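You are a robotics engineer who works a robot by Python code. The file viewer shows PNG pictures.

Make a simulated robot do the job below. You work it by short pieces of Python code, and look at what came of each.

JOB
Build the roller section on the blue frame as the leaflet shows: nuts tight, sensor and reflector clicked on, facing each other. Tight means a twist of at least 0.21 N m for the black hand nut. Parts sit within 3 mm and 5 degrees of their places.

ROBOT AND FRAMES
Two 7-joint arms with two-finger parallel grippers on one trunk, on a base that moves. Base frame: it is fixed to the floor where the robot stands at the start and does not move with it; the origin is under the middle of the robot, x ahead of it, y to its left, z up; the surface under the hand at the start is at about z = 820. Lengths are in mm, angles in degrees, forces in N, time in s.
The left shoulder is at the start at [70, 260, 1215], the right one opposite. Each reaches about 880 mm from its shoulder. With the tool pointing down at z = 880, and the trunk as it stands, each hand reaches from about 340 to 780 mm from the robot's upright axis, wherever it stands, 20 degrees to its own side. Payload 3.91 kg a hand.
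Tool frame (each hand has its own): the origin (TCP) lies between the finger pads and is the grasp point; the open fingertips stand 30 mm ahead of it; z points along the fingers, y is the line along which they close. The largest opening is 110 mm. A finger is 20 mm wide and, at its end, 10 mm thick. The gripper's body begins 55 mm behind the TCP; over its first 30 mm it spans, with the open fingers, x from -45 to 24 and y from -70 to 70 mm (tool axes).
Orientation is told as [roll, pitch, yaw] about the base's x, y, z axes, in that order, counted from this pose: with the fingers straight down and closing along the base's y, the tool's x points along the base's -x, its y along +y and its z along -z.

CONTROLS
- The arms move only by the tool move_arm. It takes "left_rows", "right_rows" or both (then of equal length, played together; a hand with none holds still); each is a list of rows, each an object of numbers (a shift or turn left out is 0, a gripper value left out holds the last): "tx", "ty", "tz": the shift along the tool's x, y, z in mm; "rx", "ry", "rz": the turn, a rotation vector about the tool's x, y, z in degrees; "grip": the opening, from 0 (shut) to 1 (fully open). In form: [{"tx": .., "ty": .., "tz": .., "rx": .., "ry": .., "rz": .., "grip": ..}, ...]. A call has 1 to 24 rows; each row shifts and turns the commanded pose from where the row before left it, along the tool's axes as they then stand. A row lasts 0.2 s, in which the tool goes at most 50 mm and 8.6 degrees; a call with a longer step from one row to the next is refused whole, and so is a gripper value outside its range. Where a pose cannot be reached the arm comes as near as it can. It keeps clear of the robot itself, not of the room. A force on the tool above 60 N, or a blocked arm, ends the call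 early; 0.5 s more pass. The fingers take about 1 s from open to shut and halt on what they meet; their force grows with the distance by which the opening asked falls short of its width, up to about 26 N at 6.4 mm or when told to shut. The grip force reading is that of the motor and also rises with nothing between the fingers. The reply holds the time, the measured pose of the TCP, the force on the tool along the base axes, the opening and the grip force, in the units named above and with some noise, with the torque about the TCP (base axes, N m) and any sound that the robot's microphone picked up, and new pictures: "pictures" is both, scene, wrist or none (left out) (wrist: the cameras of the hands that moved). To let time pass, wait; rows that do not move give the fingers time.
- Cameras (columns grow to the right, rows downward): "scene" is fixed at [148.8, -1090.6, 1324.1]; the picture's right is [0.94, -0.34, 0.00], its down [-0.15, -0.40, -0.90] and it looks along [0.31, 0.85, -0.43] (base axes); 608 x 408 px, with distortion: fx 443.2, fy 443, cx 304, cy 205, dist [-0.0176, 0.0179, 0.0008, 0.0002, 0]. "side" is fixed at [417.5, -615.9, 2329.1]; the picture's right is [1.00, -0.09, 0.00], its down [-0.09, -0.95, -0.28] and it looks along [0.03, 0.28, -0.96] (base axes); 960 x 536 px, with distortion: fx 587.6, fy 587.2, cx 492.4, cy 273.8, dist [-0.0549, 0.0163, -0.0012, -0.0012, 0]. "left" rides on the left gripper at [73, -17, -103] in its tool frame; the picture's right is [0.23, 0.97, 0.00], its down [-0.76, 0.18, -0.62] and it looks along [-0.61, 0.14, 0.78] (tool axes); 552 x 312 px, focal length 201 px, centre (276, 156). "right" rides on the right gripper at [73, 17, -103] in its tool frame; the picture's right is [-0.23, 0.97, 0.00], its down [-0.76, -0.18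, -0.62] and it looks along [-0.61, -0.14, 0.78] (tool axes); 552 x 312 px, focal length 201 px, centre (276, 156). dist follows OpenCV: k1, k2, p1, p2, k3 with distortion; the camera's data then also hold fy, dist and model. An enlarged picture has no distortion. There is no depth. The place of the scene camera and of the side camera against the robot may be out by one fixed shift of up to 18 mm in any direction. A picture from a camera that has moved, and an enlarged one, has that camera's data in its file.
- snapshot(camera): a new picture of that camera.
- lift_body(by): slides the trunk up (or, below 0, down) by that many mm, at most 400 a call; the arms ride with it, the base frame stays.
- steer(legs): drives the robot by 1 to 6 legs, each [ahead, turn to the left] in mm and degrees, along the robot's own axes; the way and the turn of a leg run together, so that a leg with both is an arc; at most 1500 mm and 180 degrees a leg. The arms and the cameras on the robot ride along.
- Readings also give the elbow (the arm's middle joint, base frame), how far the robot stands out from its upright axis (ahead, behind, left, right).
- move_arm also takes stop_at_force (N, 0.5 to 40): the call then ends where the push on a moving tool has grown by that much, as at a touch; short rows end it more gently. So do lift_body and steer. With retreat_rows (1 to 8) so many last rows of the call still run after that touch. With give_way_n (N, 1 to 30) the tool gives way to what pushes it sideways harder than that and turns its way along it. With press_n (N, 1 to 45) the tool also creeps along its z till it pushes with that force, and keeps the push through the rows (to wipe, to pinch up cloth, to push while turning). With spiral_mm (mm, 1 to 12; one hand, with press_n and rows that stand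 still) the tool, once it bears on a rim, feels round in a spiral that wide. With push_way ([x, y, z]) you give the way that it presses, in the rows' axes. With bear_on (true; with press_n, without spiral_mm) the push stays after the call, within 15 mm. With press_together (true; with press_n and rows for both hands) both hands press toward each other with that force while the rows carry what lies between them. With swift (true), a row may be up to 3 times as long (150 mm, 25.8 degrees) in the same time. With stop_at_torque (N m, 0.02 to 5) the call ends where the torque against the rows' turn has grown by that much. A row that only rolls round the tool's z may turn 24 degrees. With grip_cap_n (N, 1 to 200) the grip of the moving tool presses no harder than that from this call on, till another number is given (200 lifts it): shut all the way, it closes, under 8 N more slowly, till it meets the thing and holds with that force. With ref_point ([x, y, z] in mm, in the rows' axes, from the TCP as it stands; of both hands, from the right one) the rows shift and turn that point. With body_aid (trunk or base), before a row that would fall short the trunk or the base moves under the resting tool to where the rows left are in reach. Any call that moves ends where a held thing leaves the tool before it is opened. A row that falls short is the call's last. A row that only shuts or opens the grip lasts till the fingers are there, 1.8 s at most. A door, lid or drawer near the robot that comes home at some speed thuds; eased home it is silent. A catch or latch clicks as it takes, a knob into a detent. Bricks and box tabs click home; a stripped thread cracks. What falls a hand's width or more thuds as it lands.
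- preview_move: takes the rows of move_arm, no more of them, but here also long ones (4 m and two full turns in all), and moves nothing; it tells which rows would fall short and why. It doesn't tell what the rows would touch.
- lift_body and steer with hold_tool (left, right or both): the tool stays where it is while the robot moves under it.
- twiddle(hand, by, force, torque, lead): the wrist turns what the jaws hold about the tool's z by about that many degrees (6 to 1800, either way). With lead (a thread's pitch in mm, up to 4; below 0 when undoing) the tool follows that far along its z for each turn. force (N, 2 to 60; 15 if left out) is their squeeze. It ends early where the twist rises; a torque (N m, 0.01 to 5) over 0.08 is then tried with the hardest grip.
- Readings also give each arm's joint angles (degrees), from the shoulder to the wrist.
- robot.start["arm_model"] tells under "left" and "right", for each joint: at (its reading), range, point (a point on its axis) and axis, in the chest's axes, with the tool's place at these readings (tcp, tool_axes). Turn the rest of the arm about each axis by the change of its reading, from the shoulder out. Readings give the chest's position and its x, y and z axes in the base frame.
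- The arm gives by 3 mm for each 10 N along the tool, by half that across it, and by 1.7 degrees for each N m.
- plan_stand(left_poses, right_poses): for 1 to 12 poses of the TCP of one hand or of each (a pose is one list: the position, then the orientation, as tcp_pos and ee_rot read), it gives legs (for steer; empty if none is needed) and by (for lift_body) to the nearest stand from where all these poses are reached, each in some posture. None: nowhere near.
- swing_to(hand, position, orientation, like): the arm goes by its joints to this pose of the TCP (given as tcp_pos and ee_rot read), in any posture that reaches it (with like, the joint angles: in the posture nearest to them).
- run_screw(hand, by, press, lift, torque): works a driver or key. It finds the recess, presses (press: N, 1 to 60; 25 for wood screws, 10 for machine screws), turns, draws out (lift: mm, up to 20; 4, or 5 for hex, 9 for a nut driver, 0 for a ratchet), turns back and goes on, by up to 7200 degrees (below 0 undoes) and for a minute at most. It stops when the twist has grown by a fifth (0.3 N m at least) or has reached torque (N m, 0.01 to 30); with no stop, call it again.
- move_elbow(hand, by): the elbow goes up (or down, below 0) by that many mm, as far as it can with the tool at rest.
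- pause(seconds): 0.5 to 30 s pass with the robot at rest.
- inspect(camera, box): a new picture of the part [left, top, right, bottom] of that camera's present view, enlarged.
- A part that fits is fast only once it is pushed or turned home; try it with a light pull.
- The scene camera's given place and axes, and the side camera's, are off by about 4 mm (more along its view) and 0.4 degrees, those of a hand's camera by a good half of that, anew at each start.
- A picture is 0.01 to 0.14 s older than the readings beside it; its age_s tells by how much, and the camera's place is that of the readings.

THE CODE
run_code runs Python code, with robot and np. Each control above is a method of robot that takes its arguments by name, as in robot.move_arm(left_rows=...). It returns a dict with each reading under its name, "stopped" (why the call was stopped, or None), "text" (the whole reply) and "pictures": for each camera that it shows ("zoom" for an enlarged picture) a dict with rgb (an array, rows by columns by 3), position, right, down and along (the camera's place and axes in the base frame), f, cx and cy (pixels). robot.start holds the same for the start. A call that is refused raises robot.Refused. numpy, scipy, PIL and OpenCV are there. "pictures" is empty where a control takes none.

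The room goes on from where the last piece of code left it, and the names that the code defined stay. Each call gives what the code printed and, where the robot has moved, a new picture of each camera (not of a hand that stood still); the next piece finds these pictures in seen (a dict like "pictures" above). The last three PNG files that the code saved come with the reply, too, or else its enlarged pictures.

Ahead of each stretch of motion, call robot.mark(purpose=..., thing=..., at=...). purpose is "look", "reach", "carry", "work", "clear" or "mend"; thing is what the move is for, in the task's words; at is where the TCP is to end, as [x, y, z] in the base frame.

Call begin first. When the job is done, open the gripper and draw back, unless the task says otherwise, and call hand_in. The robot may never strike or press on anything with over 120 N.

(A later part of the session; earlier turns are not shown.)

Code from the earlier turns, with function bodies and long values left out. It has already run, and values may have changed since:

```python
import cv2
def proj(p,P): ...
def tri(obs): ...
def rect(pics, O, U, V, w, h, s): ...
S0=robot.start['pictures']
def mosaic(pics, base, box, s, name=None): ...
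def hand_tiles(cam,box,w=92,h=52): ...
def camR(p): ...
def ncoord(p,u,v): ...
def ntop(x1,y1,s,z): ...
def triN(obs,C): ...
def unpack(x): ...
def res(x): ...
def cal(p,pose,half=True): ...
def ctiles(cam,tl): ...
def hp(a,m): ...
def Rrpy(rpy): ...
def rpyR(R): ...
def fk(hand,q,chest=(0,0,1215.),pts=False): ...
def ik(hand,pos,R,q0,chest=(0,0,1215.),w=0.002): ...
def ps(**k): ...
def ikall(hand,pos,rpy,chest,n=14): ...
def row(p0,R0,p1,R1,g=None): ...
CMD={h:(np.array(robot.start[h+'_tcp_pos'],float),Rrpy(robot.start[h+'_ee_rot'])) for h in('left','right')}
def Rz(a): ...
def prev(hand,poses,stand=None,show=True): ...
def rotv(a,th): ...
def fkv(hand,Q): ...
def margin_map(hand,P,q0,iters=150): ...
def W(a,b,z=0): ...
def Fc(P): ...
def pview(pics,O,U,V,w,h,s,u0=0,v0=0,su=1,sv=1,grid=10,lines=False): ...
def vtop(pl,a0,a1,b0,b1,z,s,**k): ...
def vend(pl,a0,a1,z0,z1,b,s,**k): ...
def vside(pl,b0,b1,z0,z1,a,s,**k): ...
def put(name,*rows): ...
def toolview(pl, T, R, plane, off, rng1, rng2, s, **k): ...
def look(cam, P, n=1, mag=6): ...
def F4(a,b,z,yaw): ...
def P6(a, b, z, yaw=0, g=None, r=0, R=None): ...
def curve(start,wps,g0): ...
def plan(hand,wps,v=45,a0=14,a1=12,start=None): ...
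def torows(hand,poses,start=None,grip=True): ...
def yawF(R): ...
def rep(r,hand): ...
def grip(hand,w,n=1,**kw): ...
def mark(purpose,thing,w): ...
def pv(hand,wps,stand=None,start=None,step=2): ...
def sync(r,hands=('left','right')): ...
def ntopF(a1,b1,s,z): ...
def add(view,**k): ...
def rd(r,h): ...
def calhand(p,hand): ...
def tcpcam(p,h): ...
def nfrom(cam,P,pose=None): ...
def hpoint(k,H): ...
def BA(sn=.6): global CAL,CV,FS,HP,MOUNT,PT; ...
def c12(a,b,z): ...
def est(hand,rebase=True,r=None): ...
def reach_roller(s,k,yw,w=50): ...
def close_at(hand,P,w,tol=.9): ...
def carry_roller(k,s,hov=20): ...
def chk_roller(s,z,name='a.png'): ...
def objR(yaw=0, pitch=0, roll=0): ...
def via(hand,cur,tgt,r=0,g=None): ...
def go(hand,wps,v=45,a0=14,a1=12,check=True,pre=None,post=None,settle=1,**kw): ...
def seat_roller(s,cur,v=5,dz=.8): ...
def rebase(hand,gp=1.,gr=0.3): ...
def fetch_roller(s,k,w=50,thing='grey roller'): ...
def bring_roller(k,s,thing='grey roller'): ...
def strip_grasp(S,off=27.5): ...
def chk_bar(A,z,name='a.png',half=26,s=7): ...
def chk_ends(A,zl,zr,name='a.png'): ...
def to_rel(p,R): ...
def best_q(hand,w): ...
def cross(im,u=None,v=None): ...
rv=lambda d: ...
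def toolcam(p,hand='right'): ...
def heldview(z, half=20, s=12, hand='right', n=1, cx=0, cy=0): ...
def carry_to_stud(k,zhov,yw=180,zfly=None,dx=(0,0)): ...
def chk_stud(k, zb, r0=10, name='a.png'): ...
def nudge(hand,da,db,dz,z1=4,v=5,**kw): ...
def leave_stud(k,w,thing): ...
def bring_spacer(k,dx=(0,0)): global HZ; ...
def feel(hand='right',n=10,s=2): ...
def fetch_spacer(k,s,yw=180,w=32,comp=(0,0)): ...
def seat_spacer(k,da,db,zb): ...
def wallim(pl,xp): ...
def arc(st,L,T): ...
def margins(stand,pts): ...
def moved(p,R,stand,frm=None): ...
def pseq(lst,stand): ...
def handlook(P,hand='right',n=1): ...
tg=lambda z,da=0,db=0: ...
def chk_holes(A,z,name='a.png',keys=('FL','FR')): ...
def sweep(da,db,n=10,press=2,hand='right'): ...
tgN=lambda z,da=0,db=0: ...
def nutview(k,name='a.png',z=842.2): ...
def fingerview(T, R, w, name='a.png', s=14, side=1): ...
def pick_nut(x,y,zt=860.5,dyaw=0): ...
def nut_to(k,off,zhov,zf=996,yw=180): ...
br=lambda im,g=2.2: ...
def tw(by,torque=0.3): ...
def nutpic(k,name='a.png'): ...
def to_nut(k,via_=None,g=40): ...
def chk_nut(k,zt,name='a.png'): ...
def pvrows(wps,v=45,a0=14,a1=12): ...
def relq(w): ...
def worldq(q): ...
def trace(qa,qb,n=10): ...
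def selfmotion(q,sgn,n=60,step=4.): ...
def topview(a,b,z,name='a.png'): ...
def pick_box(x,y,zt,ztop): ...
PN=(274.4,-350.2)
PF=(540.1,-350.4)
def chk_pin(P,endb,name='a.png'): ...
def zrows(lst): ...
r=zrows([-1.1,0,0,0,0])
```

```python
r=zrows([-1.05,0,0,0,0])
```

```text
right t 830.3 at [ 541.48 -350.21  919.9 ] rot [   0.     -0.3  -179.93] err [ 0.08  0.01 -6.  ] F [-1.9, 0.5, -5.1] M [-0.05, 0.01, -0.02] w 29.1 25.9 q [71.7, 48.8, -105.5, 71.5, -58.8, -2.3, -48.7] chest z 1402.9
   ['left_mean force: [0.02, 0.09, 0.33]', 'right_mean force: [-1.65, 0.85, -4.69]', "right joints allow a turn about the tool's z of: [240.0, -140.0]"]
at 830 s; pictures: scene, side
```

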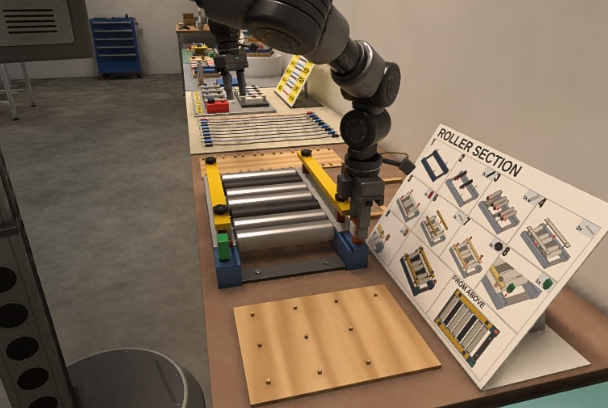

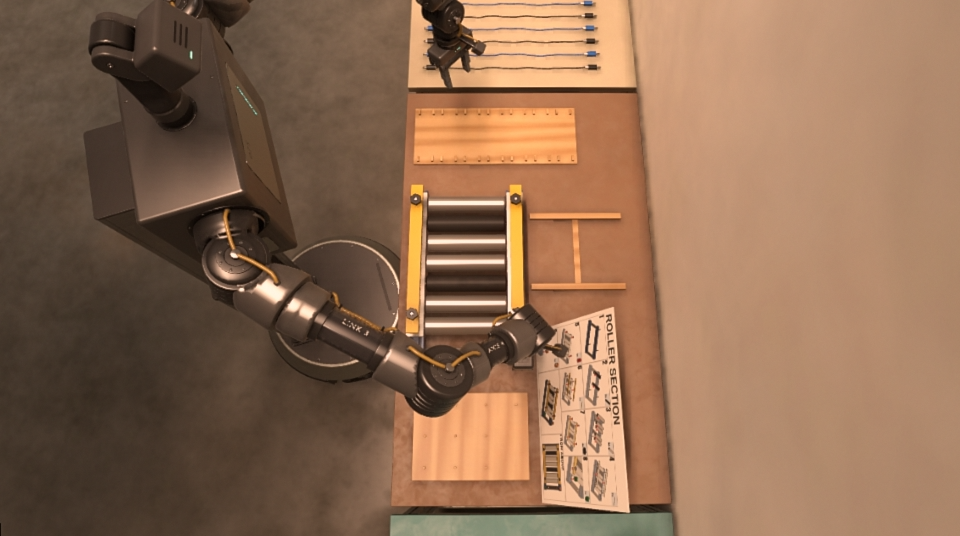

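```python
CMD['right']=rd(r,'right'); fin=P6(400,-560,1020,180)
mark('clear','reflector',fin); grip('right',40); rebase('right',1,.6); p=Fc(CMD['right'][0])
r=go('right',[P6(p[0],p[1],985,180,g=40,r=20),P6(400,-560,1020,180,g=70)])
pl=look('side',[W(a,b,900) for a in(300,420,520) for b in(30,-110,-250,-350)],mag=5)
put('a.png',vtop(pl,240,580,-390,100,905,3.2,grid=50))
ps_=look('scene',[W(a,b,z) for a,b,z in((290,-330,890),(410,-330,880),(530,-330,890),(290,-100,920),(410,-100,920),(530,-100,920))],mag=4)
put('b.png',vend(ps_,235,600,820,1050,-330,4.2,grid=50))
put('c.png',[cross(vtop(look('side',W(*P,918),n=3),P[0]-25,P[0]+25,P[1]-25,P[1]+25,918,9,grid=5)) for P in(PN,PF)]+[cross(br(vend(look('scene',W(*P,895),n=3),P[0]-25,P[0]+25,858,935,P[1],7,grid=5),1.3),None,(935-870)*7) for P in(PN,PF)])
```

```text
right t 831.8 at [ 542.36 -350.03  919.1 ] rot [   0.     -0.3  -179.93] err [ 0.89  0.18 -0.8 ] F [-0.2, 0.3, 0.7] M [0.06, -0.01, 0.0] w 40.2 0.0 q [71.7, 48.7, -105.5, 71.2, -58.7, -2.2, -48.8] chest z 1403.0
   ['left_mean force: [-0.09, -0.09, -0.02]', 'right_mean force: [-0.41, 0.33, 0.33]', "right joints allow a turn about the tool's z of: [240.0, -140.0]"]
  est [ 541.7  -349.49  919.2 ] [  -0.07   -0.33 -179.89] cam-read [-1.32  1.08  0.2 ] est-cmd [ 0.23  0.72 -0.7 ] [-0.07 -0.03  0.04]
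right t 834.3 at [ 397.05 -560.51 1021.  ] rot [   0.      0.6  -179.83] err [-2.95 -0.51  1.  ] F [-0.2, 0.0, -0.8] M [-0.01, -0.04, 0.0] w 70.2 0.1 q [76.6, 89.5, -101.6, 99.5, -64.9, -4.4, -63.4] chest z 1401.7
   ["right joints allow a turn about the tool's z of: [230.0, -100.0]"]
at 834 s; pictures: scene, right, side, a.png, b.png, c.png
```

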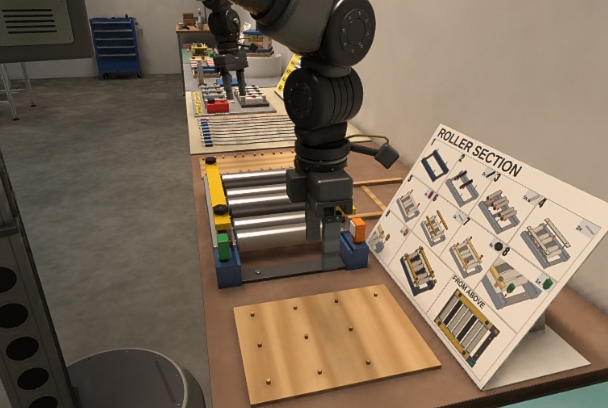

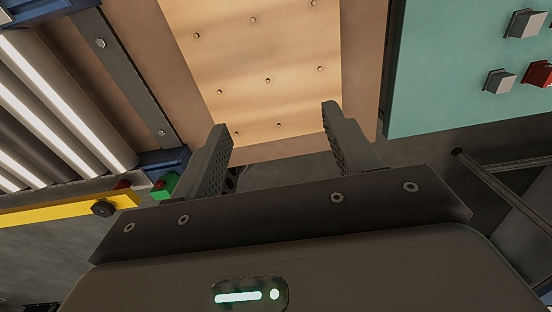

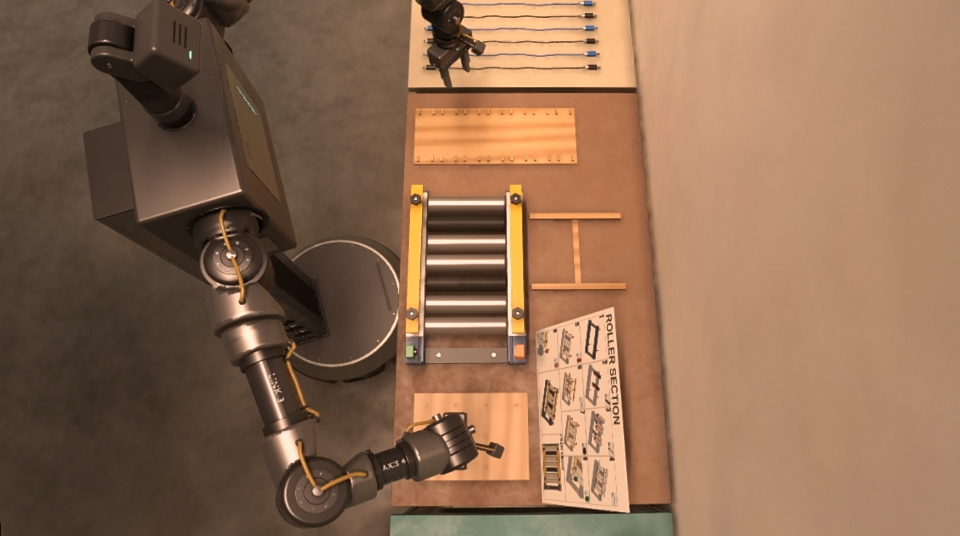

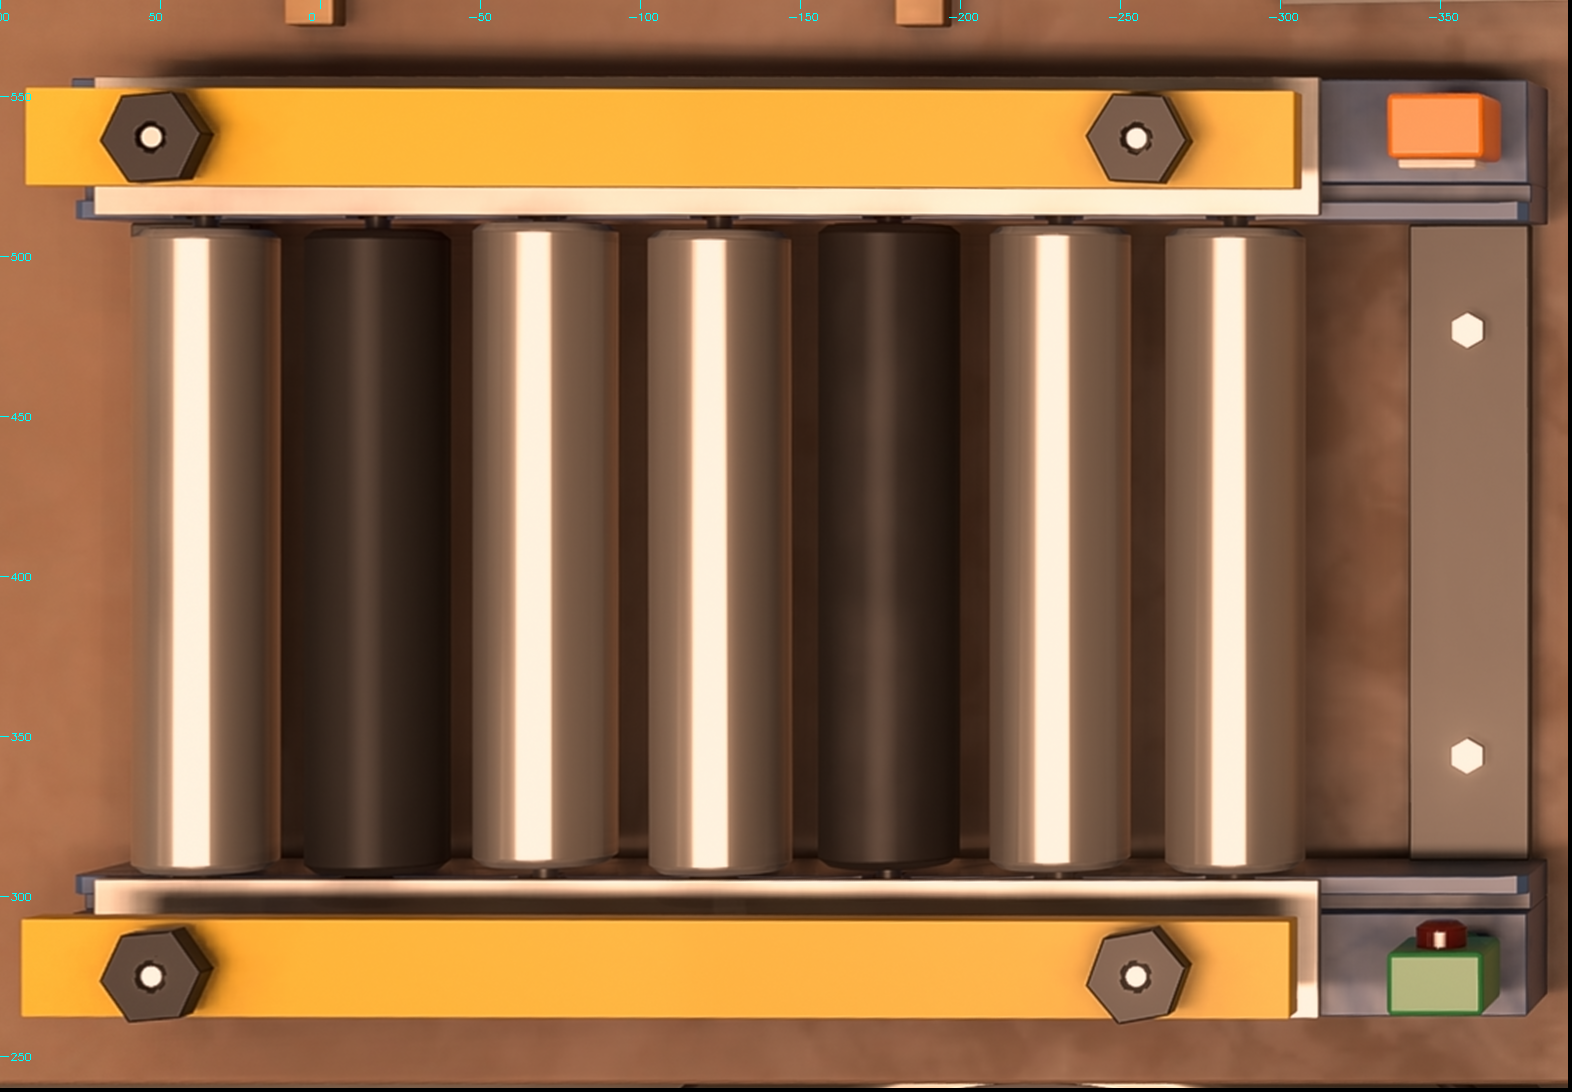

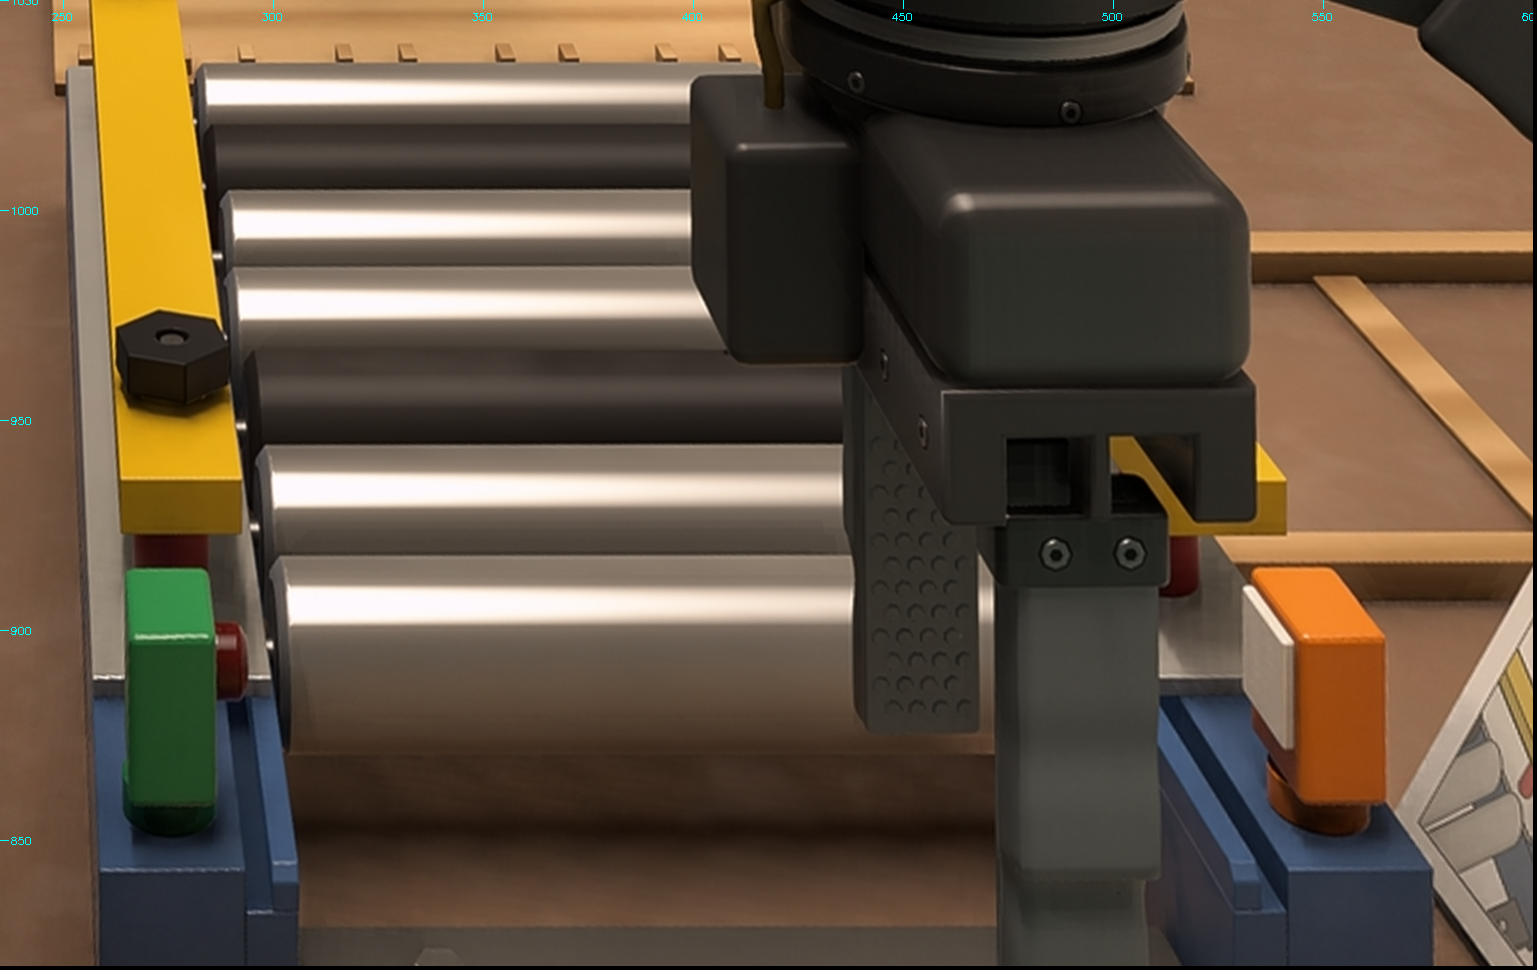

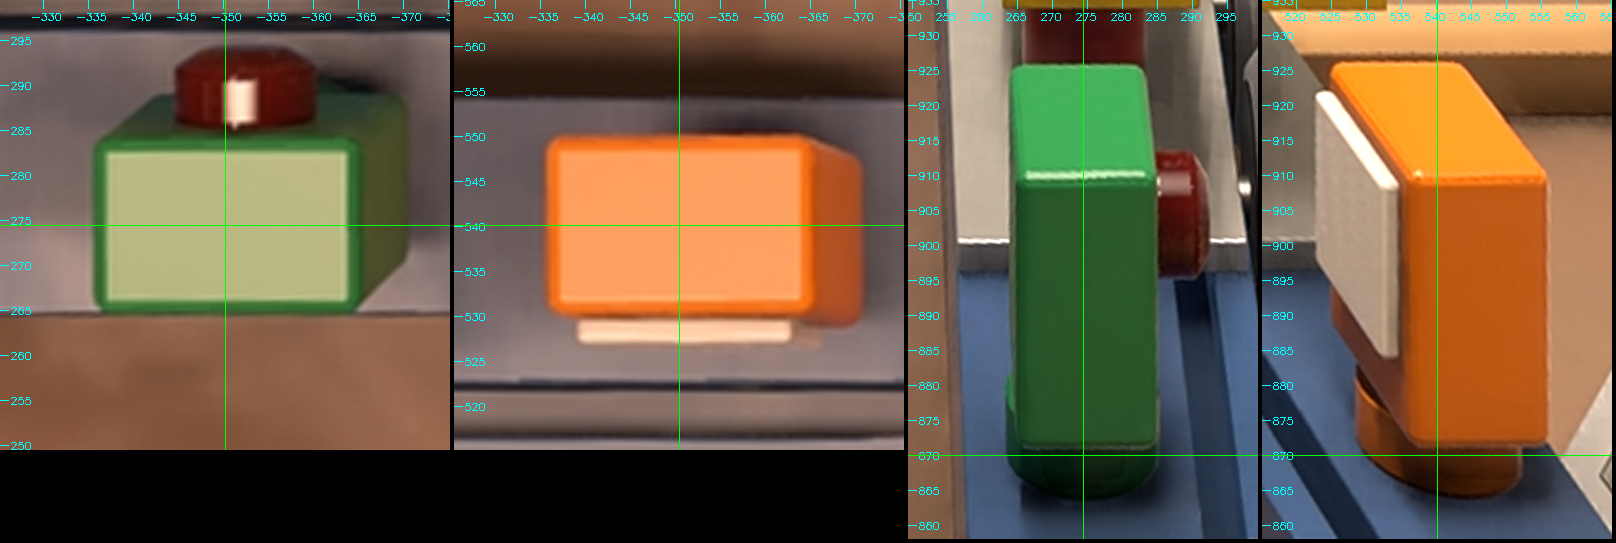

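```python
a0=S0['side']['rgb'][:,380:700]; a1=robot.snapshot(camera='side')['pictures']['side']['rgb'][:,380:700]
d=np.clip(np.abs(a0.astype(int)-a1.astype(int))*3,0,255).astype(np.uint8)
put('a.png',[cv2.resize(x,None,fx=1.7,fy=1.7) for x in(a0,a1,d)])
```

```text
at 834 s; pictures: a.png
```

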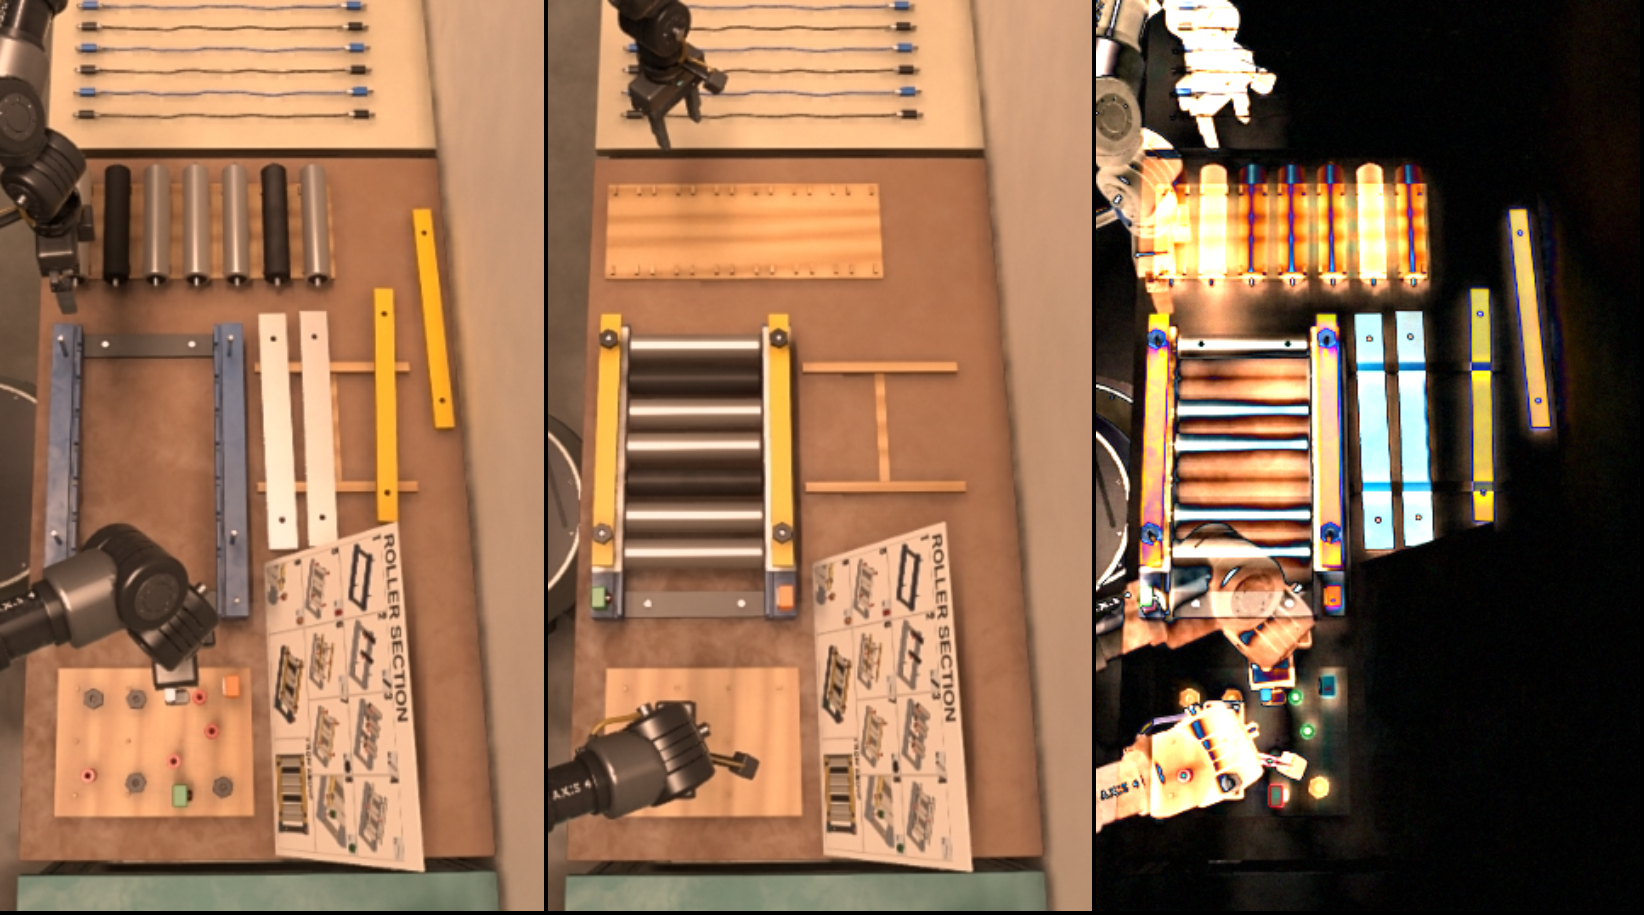

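Request:
hand_in()

```text
Handed in.
```

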